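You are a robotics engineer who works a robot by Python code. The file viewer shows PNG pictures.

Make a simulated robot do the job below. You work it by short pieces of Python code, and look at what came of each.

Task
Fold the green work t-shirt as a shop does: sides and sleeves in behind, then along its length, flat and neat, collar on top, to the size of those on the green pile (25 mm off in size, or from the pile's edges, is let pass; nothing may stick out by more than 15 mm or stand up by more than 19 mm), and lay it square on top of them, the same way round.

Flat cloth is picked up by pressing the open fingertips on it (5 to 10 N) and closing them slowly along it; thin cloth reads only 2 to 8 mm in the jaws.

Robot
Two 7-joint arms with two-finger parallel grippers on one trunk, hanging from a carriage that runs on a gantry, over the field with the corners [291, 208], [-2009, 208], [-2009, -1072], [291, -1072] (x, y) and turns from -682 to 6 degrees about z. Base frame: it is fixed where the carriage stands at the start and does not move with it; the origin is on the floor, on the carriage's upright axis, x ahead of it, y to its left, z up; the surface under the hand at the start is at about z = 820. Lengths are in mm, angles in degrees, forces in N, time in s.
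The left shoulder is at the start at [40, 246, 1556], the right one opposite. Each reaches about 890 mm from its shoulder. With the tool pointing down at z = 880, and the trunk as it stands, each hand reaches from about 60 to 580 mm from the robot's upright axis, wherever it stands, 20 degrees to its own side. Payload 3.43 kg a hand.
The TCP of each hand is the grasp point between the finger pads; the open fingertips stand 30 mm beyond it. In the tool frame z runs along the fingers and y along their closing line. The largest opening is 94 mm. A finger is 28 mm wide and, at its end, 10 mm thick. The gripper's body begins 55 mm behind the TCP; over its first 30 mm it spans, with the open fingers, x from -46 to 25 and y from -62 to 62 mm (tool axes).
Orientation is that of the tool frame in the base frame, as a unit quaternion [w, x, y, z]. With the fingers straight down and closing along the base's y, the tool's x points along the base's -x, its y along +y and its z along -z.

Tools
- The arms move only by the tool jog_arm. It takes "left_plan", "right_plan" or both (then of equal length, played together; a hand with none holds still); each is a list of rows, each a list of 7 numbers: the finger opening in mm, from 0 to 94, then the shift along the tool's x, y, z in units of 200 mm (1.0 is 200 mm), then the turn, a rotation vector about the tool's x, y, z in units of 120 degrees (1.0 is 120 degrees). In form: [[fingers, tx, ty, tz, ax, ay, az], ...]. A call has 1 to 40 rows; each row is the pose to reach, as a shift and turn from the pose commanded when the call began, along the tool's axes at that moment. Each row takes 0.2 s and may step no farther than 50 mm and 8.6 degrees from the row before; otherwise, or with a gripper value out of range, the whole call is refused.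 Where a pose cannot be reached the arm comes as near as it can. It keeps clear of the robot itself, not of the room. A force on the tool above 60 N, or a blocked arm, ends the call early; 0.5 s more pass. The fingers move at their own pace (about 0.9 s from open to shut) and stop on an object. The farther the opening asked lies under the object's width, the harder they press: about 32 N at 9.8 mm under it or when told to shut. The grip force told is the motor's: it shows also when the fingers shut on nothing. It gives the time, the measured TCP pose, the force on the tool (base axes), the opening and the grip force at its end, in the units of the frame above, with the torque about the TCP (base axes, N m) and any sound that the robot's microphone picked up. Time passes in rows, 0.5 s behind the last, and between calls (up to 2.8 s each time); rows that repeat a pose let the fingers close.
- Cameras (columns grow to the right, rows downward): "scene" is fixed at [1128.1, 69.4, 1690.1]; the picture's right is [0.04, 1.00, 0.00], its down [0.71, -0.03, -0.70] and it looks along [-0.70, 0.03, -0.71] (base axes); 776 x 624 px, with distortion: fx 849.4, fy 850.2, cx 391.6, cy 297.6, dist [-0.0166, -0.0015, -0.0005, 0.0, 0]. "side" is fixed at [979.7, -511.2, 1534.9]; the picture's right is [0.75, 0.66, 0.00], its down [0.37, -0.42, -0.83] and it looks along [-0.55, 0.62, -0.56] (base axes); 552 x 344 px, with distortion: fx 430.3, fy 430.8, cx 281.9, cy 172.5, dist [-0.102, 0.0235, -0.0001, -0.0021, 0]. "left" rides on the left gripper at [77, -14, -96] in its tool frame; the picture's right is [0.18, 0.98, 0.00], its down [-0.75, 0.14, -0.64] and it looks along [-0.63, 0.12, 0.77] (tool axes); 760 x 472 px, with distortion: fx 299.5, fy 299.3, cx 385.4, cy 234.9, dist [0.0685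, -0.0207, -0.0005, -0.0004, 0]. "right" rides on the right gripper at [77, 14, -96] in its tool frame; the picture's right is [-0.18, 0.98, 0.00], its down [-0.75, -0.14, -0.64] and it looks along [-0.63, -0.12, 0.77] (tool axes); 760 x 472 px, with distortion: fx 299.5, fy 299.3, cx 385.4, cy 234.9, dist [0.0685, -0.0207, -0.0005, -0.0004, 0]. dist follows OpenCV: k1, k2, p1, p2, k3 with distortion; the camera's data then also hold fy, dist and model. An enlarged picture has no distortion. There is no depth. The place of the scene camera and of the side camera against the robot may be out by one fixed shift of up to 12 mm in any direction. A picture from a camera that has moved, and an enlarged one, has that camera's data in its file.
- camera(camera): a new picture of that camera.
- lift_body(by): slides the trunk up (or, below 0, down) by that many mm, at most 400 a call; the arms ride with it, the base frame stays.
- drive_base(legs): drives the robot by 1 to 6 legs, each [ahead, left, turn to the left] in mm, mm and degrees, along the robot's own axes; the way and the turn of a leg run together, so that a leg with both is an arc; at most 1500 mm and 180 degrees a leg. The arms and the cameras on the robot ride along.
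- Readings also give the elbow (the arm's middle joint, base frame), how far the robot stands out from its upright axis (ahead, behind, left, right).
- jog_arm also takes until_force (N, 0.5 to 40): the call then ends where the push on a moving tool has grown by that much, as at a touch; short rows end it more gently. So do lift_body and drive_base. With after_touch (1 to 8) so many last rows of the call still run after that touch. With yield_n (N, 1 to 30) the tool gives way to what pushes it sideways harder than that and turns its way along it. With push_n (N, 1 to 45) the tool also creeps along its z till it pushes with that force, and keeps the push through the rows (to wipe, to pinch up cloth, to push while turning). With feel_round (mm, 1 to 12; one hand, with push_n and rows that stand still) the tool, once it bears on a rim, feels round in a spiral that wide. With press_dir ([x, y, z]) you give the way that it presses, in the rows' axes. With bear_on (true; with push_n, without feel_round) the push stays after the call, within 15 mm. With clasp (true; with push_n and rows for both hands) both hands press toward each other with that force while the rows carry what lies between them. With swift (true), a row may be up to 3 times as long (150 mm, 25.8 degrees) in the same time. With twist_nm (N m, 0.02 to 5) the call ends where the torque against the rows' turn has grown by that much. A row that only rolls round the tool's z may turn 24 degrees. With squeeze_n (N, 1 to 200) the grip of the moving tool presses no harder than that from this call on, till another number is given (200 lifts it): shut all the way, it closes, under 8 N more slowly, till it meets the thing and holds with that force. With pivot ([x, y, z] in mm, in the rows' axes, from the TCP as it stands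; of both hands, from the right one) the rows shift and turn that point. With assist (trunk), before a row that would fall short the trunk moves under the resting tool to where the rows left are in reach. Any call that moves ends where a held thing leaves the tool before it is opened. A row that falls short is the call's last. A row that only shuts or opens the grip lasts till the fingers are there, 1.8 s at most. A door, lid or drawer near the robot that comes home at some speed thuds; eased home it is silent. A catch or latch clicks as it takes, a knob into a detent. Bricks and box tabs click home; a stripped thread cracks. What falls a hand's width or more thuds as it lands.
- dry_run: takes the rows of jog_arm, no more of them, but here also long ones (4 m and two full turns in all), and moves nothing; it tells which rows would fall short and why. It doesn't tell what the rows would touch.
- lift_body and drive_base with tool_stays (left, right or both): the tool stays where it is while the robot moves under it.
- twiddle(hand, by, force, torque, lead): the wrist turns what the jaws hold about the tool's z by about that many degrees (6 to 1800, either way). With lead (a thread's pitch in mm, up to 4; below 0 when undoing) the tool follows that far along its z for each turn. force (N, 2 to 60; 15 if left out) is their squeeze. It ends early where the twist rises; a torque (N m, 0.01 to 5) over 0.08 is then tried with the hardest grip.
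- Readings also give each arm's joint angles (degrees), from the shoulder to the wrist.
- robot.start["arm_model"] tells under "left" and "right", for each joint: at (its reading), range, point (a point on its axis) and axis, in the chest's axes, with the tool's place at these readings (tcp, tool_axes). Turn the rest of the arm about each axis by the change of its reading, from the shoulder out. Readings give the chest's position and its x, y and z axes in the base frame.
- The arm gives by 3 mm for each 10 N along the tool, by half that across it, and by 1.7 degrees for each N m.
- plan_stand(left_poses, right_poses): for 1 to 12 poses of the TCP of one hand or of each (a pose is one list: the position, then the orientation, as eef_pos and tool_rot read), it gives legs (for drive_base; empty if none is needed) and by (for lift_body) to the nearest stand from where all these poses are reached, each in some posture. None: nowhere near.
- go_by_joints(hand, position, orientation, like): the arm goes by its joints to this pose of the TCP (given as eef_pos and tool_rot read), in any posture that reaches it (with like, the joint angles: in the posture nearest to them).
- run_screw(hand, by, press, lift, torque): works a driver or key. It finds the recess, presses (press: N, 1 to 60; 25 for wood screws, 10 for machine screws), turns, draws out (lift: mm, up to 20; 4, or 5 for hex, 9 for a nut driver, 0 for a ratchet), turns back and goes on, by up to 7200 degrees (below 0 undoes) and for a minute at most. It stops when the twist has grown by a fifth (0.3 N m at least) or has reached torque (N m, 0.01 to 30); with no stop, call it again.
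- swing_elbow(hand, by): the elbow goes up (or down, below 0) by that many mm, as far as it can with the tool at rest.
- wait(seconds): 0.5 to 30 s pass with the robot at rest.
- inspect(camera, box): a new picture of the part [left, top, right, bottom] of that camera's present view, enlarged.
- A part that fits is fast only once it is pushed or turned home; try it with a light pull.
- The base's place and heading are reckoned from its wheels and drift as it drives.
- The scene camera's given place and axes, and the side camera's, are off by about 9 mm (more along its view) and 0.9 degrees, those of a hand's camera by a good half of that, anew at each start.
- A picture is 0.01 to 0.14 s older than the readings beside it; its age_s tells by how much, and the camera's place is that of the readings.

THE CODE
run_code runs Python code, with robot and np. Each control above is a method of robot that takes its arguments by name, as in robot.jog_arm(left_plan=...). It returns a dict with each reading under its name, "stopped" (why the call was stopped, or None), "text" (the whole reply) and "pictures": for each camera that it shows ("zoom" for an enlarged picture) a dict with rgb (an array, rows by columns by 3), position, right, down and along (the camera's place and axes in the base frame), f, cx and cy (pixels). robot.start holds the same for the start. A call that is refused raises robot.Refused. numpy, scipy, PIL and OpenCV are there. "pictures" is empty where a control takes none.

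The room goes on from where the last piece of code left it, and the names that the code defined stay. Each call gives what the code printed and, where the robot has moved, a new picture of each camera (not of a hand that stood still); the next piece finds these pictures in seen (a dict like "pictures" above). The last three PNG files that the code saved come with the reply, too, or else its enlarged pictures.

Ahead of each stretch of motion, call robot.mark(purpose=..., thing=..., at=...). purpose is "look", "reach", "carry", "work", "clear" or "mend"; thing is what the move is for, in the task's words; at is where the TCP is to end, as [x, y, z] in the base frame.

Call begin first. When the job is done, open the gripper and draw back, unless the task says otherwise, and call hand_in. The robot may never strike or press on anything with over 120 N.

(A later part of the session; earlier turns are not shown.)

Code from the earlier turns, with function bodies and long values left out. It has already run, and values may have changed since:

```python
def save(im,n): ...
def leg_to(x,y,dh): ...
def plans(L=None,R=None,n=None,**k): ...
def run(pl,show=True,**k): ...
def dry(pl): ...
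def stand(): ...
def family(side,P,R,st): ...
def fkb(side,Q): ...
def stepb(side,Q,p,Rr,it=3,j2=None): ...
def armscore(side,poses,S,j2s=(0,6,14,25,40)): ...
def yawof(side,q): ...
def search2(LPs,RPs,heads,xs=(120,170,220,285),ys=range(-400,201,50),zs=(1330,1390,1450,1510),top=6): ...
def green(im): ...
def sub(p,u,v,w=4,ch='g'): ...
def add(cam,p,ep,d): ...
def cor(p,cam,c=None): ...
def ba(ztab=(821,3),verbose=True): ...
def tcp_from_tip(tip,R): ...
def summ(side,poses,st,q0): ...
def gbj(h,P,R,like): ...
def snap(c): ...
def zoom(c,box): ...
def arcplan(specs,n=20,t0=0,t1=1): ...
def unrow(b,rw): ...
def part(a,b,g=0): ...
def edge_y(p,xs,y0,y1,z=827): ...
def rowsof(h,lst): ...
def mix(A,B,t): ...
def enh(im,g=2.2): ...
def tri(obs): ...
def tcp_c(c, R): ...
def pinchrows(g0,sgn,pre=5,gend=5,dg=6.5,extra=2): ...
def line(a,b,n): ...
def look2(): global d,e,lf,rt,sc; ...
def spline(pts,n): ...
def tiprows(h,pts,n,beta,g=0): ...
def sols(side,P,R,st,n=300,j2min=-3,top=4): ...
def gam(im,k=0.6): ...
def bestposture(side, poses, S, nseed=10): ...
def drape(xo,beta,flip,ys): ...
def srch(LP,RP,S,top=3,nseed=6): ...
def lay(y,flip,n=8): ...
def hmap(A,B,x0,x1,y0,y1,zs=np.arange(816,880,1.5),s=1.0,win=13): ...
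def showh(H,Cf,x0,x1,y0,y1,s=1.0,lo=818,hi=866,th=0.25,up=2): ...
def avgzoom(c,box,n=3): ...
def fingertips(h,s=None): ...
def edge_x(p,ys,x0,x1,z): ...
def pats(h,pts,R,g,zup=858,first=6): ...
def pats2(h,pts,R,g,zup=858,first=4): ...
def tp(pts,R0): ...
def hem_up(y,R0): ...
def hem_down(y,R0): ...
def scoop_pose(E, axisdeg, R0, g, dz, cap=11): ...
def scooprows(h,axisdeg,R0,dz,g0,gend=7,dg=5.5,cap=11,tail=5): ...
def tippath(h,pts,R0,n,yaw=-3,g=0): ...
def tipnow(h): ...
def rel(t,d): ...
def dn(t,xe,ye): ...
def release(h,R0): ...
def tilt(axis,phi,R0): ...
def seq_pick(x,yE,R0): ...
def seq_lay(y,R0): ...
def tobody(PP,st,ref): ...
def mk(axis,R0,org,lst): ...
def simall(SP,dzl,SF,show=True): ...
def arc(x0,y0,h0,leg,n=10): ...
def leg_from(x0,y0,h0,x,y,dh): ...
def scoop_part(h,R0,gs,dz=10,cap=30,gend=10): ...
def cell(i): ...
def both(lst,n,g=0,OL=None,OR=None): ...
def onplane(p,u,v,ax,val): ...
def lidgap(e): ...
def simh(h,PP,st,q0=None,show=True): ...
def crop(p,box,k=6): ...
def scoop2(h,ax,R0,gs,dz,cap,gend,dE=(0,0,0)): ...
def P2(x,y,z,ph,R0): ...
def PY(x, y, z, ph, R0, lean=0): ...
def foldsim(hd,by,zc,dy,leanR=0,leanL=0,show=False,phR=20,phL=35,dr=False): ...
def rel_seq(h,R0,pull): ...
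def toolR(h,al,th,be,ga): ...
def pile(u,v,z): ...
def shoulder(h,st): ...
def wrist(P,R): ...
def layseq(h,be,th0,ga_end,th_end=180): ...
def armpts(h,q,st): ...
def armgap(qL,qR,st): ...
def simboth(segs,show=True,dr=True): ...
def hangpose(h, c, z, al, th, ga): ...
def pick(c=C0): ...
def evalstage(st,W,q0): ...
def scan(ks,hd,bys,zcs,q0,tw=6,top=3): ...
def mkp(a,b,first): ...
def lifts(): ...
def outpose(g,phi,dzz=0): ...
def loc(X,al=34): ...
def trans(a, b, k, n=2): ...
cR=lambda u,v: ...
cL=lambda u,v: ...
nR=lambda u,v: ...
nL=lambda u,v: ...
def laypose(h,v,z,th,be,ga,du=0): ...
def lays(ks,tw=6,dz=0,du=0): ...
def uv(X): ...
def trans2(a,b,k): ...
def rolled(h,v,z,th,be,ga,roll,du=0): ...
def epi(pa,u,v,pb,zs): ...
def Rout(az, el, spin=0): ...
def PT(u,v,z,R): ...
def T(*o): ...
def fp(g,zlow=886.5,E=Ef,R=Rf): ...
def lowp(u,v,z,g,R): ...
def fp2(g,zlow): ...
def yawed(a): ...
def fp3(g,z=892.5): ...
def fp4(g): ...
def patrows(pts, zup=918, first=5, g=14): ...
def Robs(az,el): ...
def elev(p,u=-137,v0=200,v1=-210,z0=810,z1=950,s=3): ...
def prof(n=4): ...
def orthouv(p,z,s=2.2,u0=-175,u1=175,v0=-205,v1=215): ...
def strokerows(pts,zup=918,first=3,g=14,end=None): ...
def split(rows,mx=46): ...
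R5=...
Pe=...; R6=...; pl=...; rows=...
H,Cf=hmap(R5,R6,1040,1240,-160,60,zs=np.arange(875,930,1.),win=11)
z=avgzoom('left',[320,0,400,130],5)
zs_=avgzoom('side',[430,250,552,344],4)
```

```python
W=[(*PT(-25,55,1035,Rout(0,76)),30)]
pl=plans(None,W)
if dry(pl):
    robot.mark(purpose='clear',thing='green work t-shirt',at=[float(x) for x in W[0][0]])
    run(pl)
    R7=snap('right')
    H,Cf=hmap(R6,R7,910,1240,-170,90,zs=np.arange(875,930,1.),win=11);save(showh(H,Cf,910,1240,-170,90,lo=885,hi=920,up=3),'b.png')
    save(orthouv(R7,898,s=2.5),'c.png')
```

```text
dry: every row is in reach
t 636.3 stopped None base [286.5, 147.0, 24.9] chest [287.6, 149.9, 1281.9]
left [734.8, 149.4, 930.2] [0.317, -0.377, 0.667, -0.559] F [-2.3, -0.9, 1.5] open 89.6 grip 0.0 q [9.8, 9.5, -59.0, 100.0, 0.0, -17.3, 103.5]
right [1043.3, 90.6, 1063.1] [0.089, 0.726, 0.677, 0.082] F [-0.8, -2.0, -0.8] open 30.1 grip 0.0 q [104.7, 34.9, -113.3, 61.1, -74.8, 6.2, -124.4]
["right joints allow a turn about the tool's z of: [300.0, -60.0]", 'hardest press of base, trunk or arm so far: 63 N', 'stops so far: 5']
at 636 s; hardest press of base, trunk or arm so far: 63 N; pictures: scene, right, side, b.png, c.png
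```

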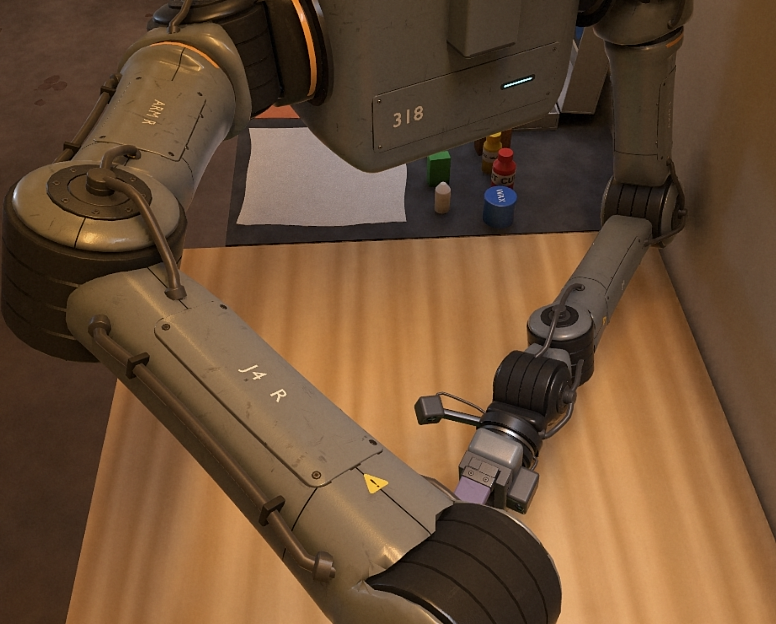

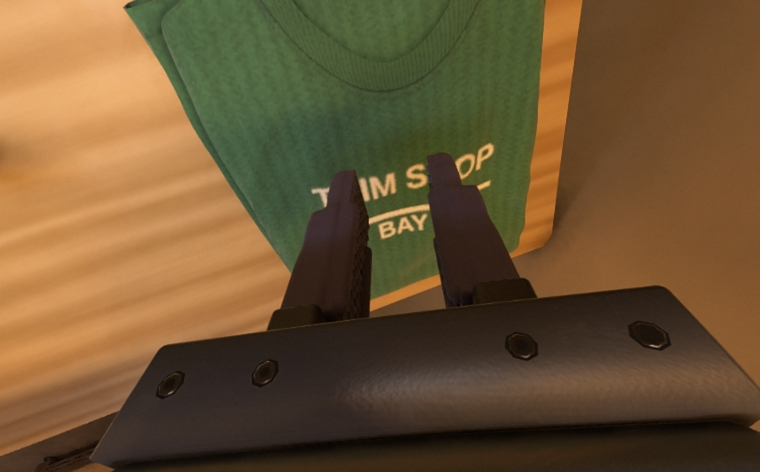

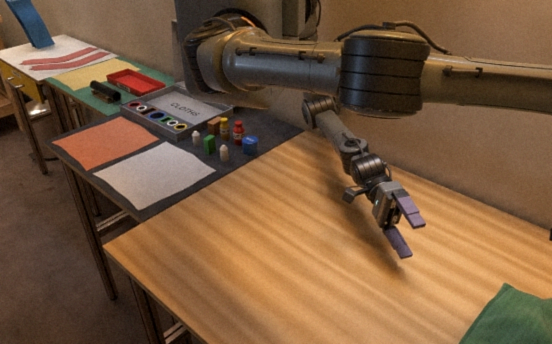

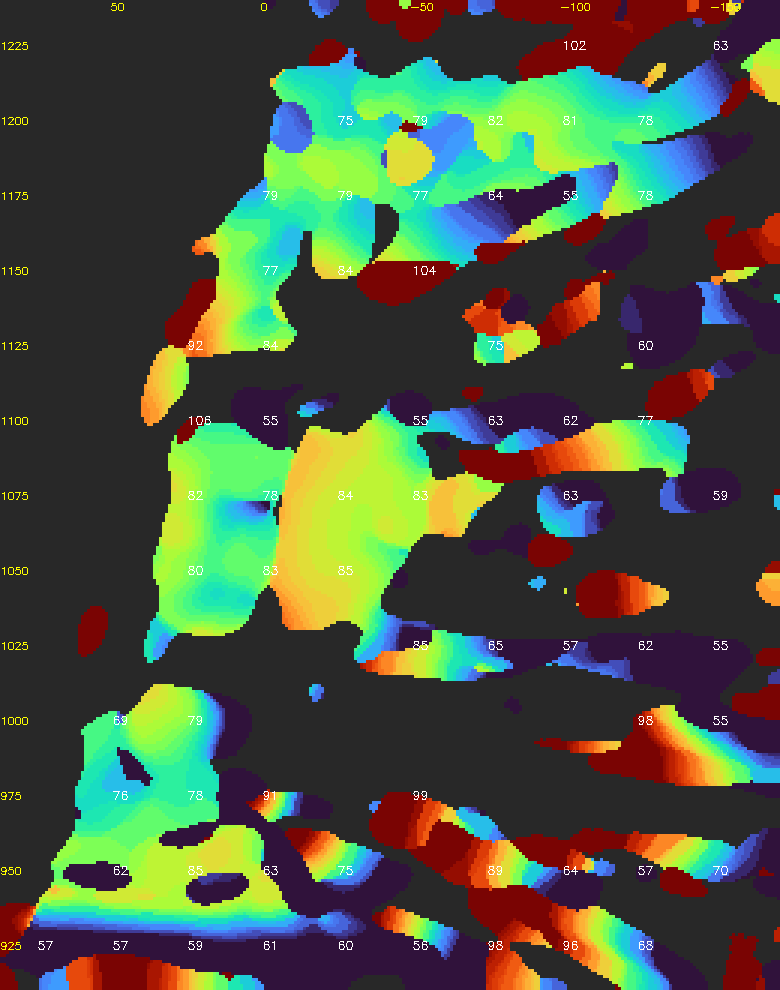

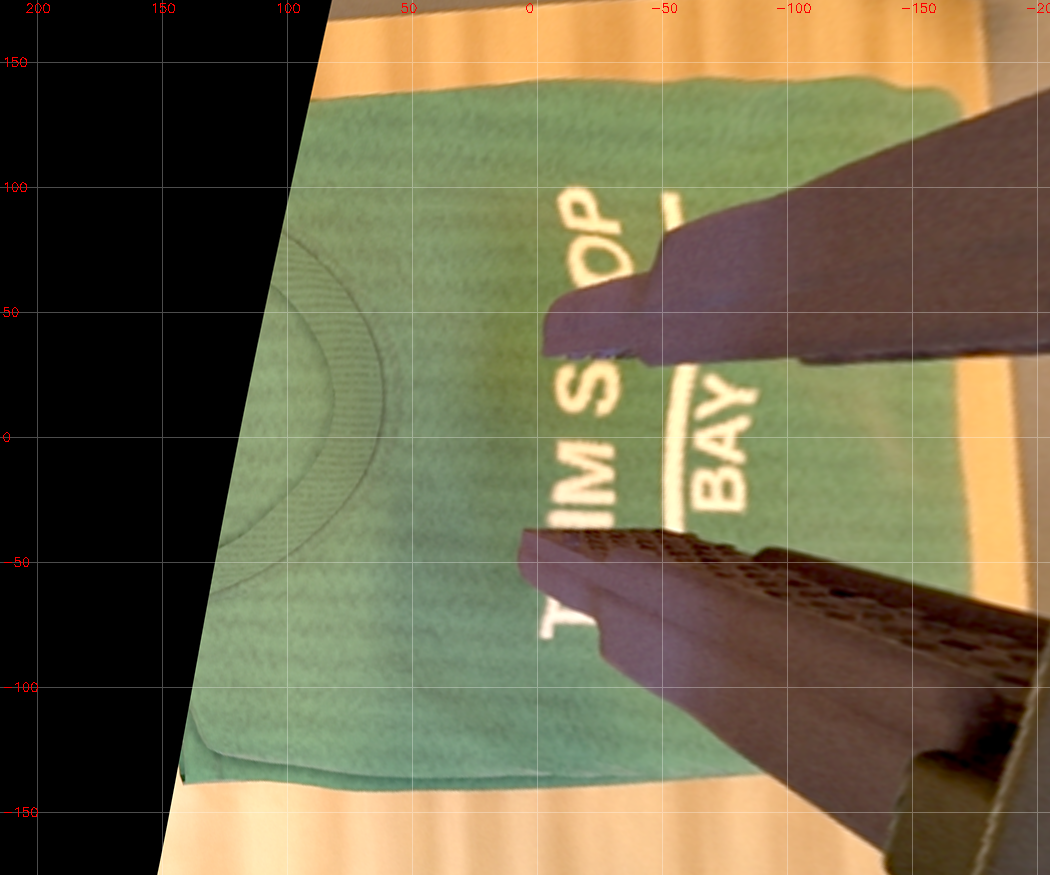

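```python
WL=[(np.array([705,55,940.]),Robs(-36,10),90)]
WR=[(np.array([860,-150,1080.]),Rout(-20,70),90)]
Q=simboth([(stand(),{'left':[WL[0][:2]],'right':[WR[0][:2]]})],dr=False)
pl=plans(WL,WR)
if dry(pl):
    robot.mark(purpose='clear',thing='green work t-shirt',at=[float(x) for x in WR[0][0]])
    run(pl)
    E7,z1,z2=prof();save(E7,'a.png');R8=snap('right');save(orthouv(R8,892,s=2.5),'b.png')
    zs_=avgzoom('side',[60,0,300,230],3);save(gam(zs_['rgb']),'c.png')
```

```text
0 [  8   2 -66  98   4 -20  98] [ 147   80 -146  116  -83  -11  -99] err [ 0 27] gap 202 elL [280 401 947] lid 385 ymax 401 elRz 1334
dry: right hand would fall short: row 10 (row 10: joint 3, 5 at its end (1 is at the shoulder); short by 28.0 mm and 2.0 degrees; another posture of the arm reaches the last pose; with assist the robot looks for a place from which the rows are in reach)
at 636 s; hardest press of base, trunk or arm so far: 63 N; pictures: scene, side
```

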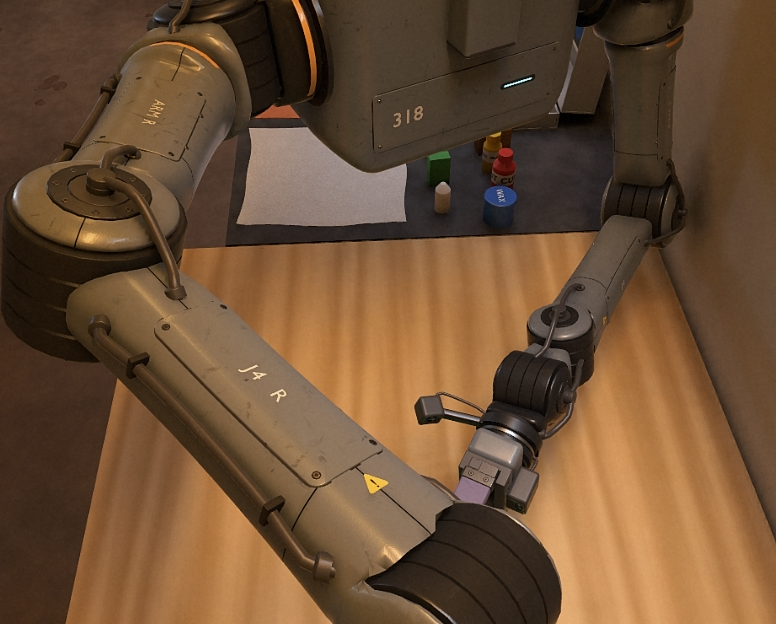

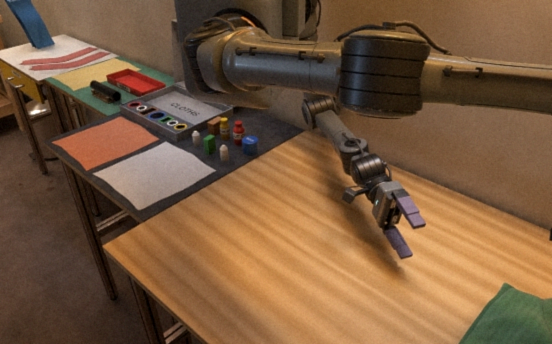

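```python
WR=[(np.array([910,-120,1085.]),Rout(-12,55),90)]
Q=simboth([(stand(),{'left':[WL[0][:2]],'right':[WR[0][:2]]})],dr=False)
pl=plans(WL,WR)
if dry(pl):
    robot.mark(purpose='clear',thing='green work t-shirt',at=[float(x) for x in WR[0][0]])
    run(pl)
    E7,z1,z2=prof();save(E7,'a.png');R8=snap('right');save(orthouv(R8,892,s=2.5),'b.png')
    zs_=avgzoom('side',[60,0,300,230],3);save(gam(zs_['rgb']),'c.png')
```

```text
0 [  8   2 -66  98   4 -20  98] [ 122   82 -118  120  -83  -29 -105] err [0 0] gap 202 elL [280 401 947] lid 385 ymax 401 elRz 1308
dry: every row is in reach
t 638.8 stopped None base [286.6, 147.0, 24.9] chest [287.7, 150.1, 1281.8]
left [705.2, 55.4, 940.1] [0.292, -0.348, 0.683, -0.573] F [-3.2, -0.6, -0.5] open 89.6 grip 0.0 q [7.9, 2.2, -66.2, 97.8, 3.6, -19.6, 97.6]
right [910.3, -120.1, 1085.5] [0.242, 0.762, 0.573, 0.181] F [1.3, -2.0, -1.1] open 89.8 grip 0.1 q [118.4, 83.0, -113.7, 119.8, -83.9, -29.1, -104.7]
["left joints allow a turn about the tool's z of: [340.0, -70.0]", "right joints allow a turn about the tool's z of: [270.0, -60.0]", 'hardest press of base, trunk or arm so far: 63 N', 'stops so far: 5']
at 639 s; hardest press of base, trunk or arm so far: 63 N; pictures: scene, right, left, side, a.png, b.png, c.png
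```

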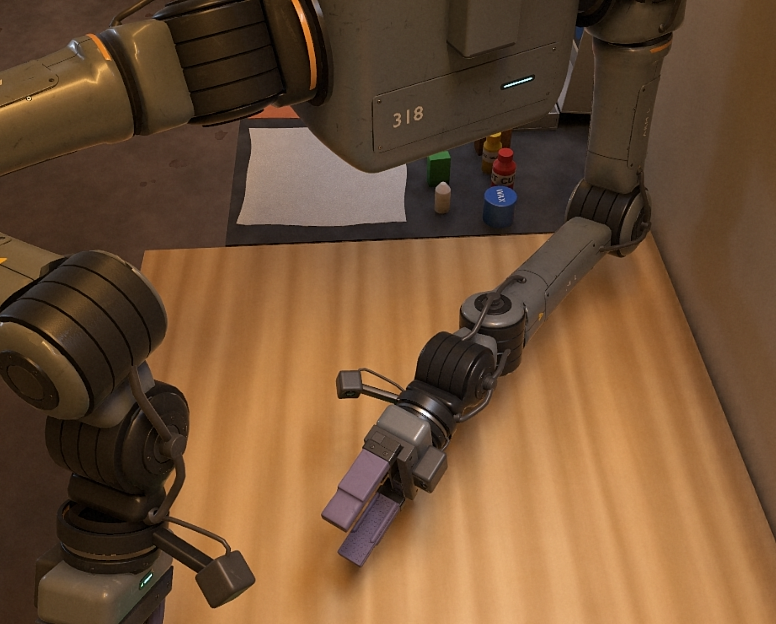

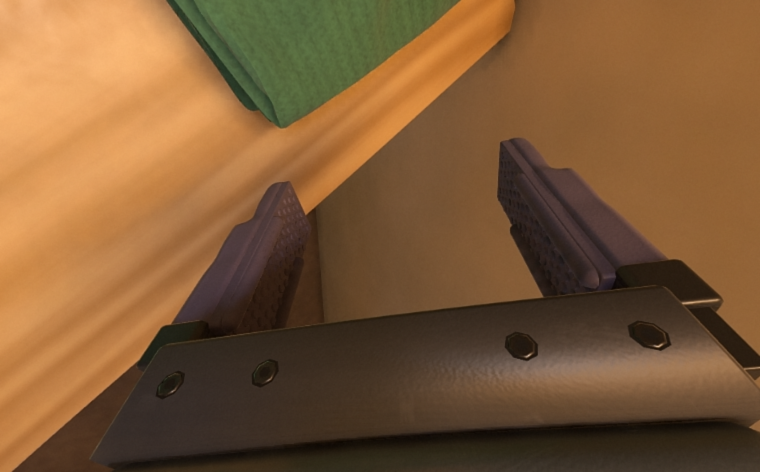

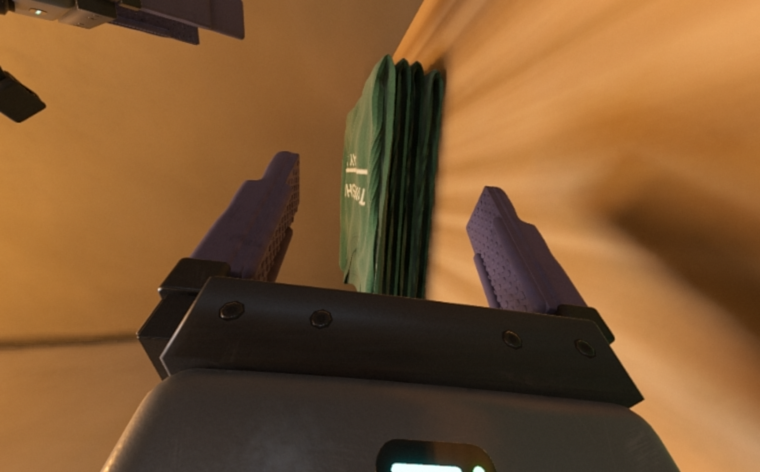

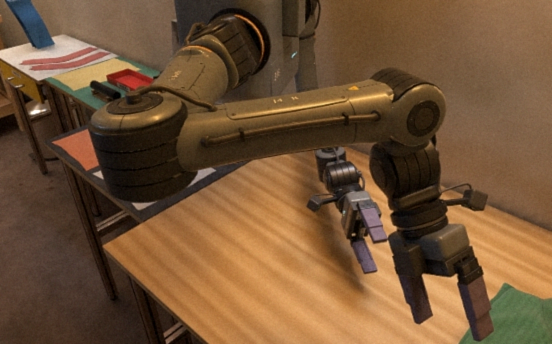

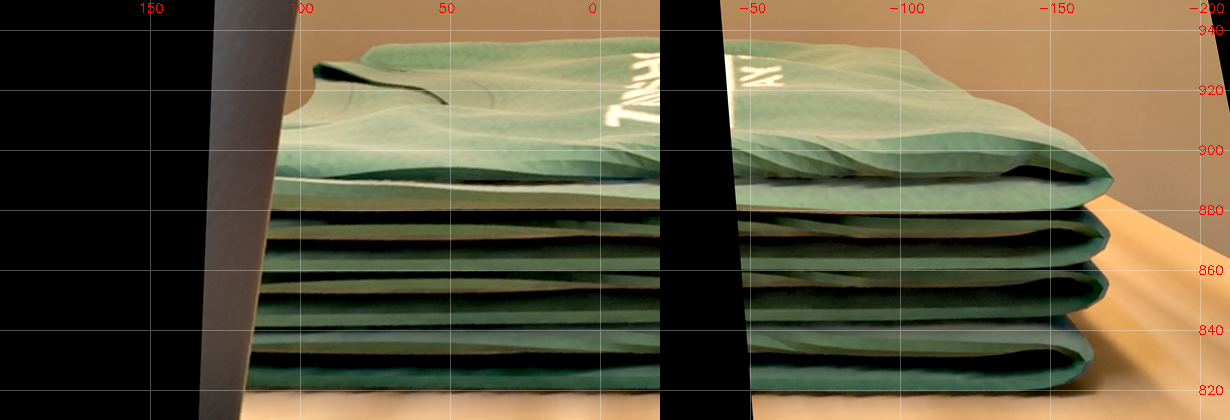

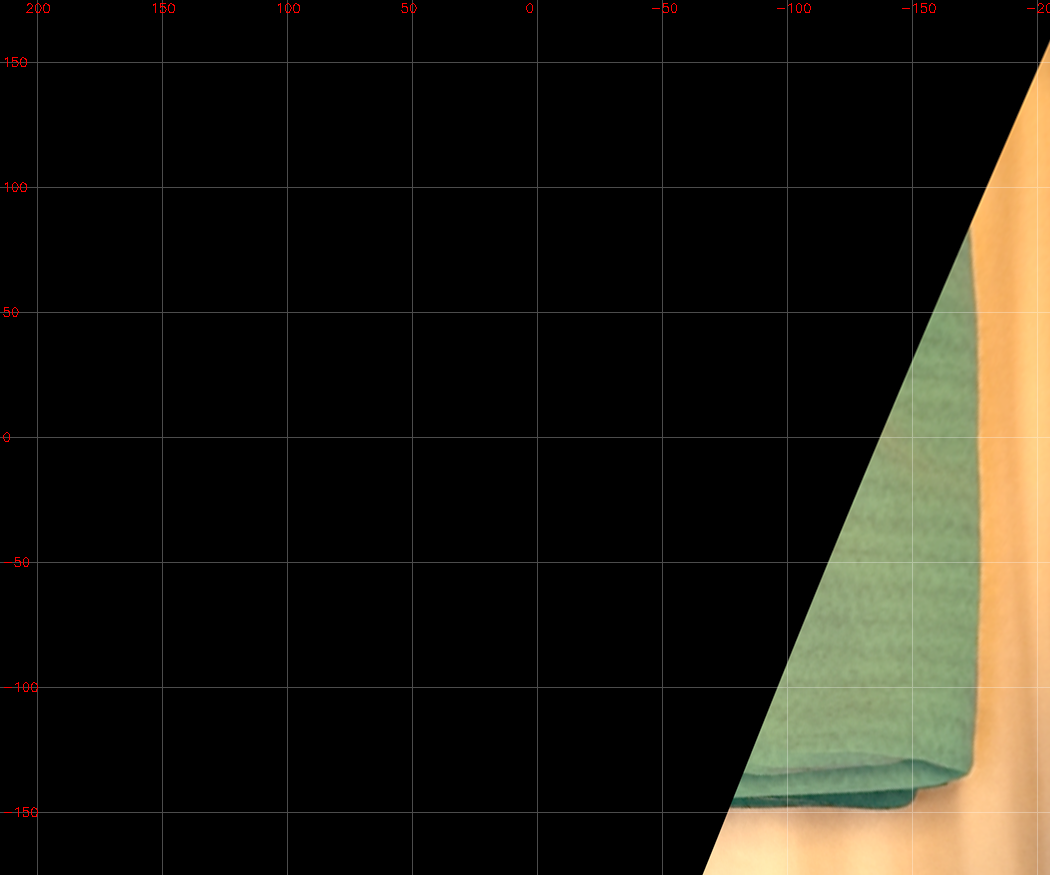

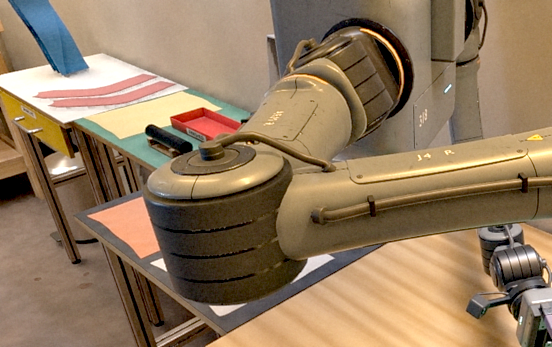

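Request:
hand_in()

```text
Handed in.
```

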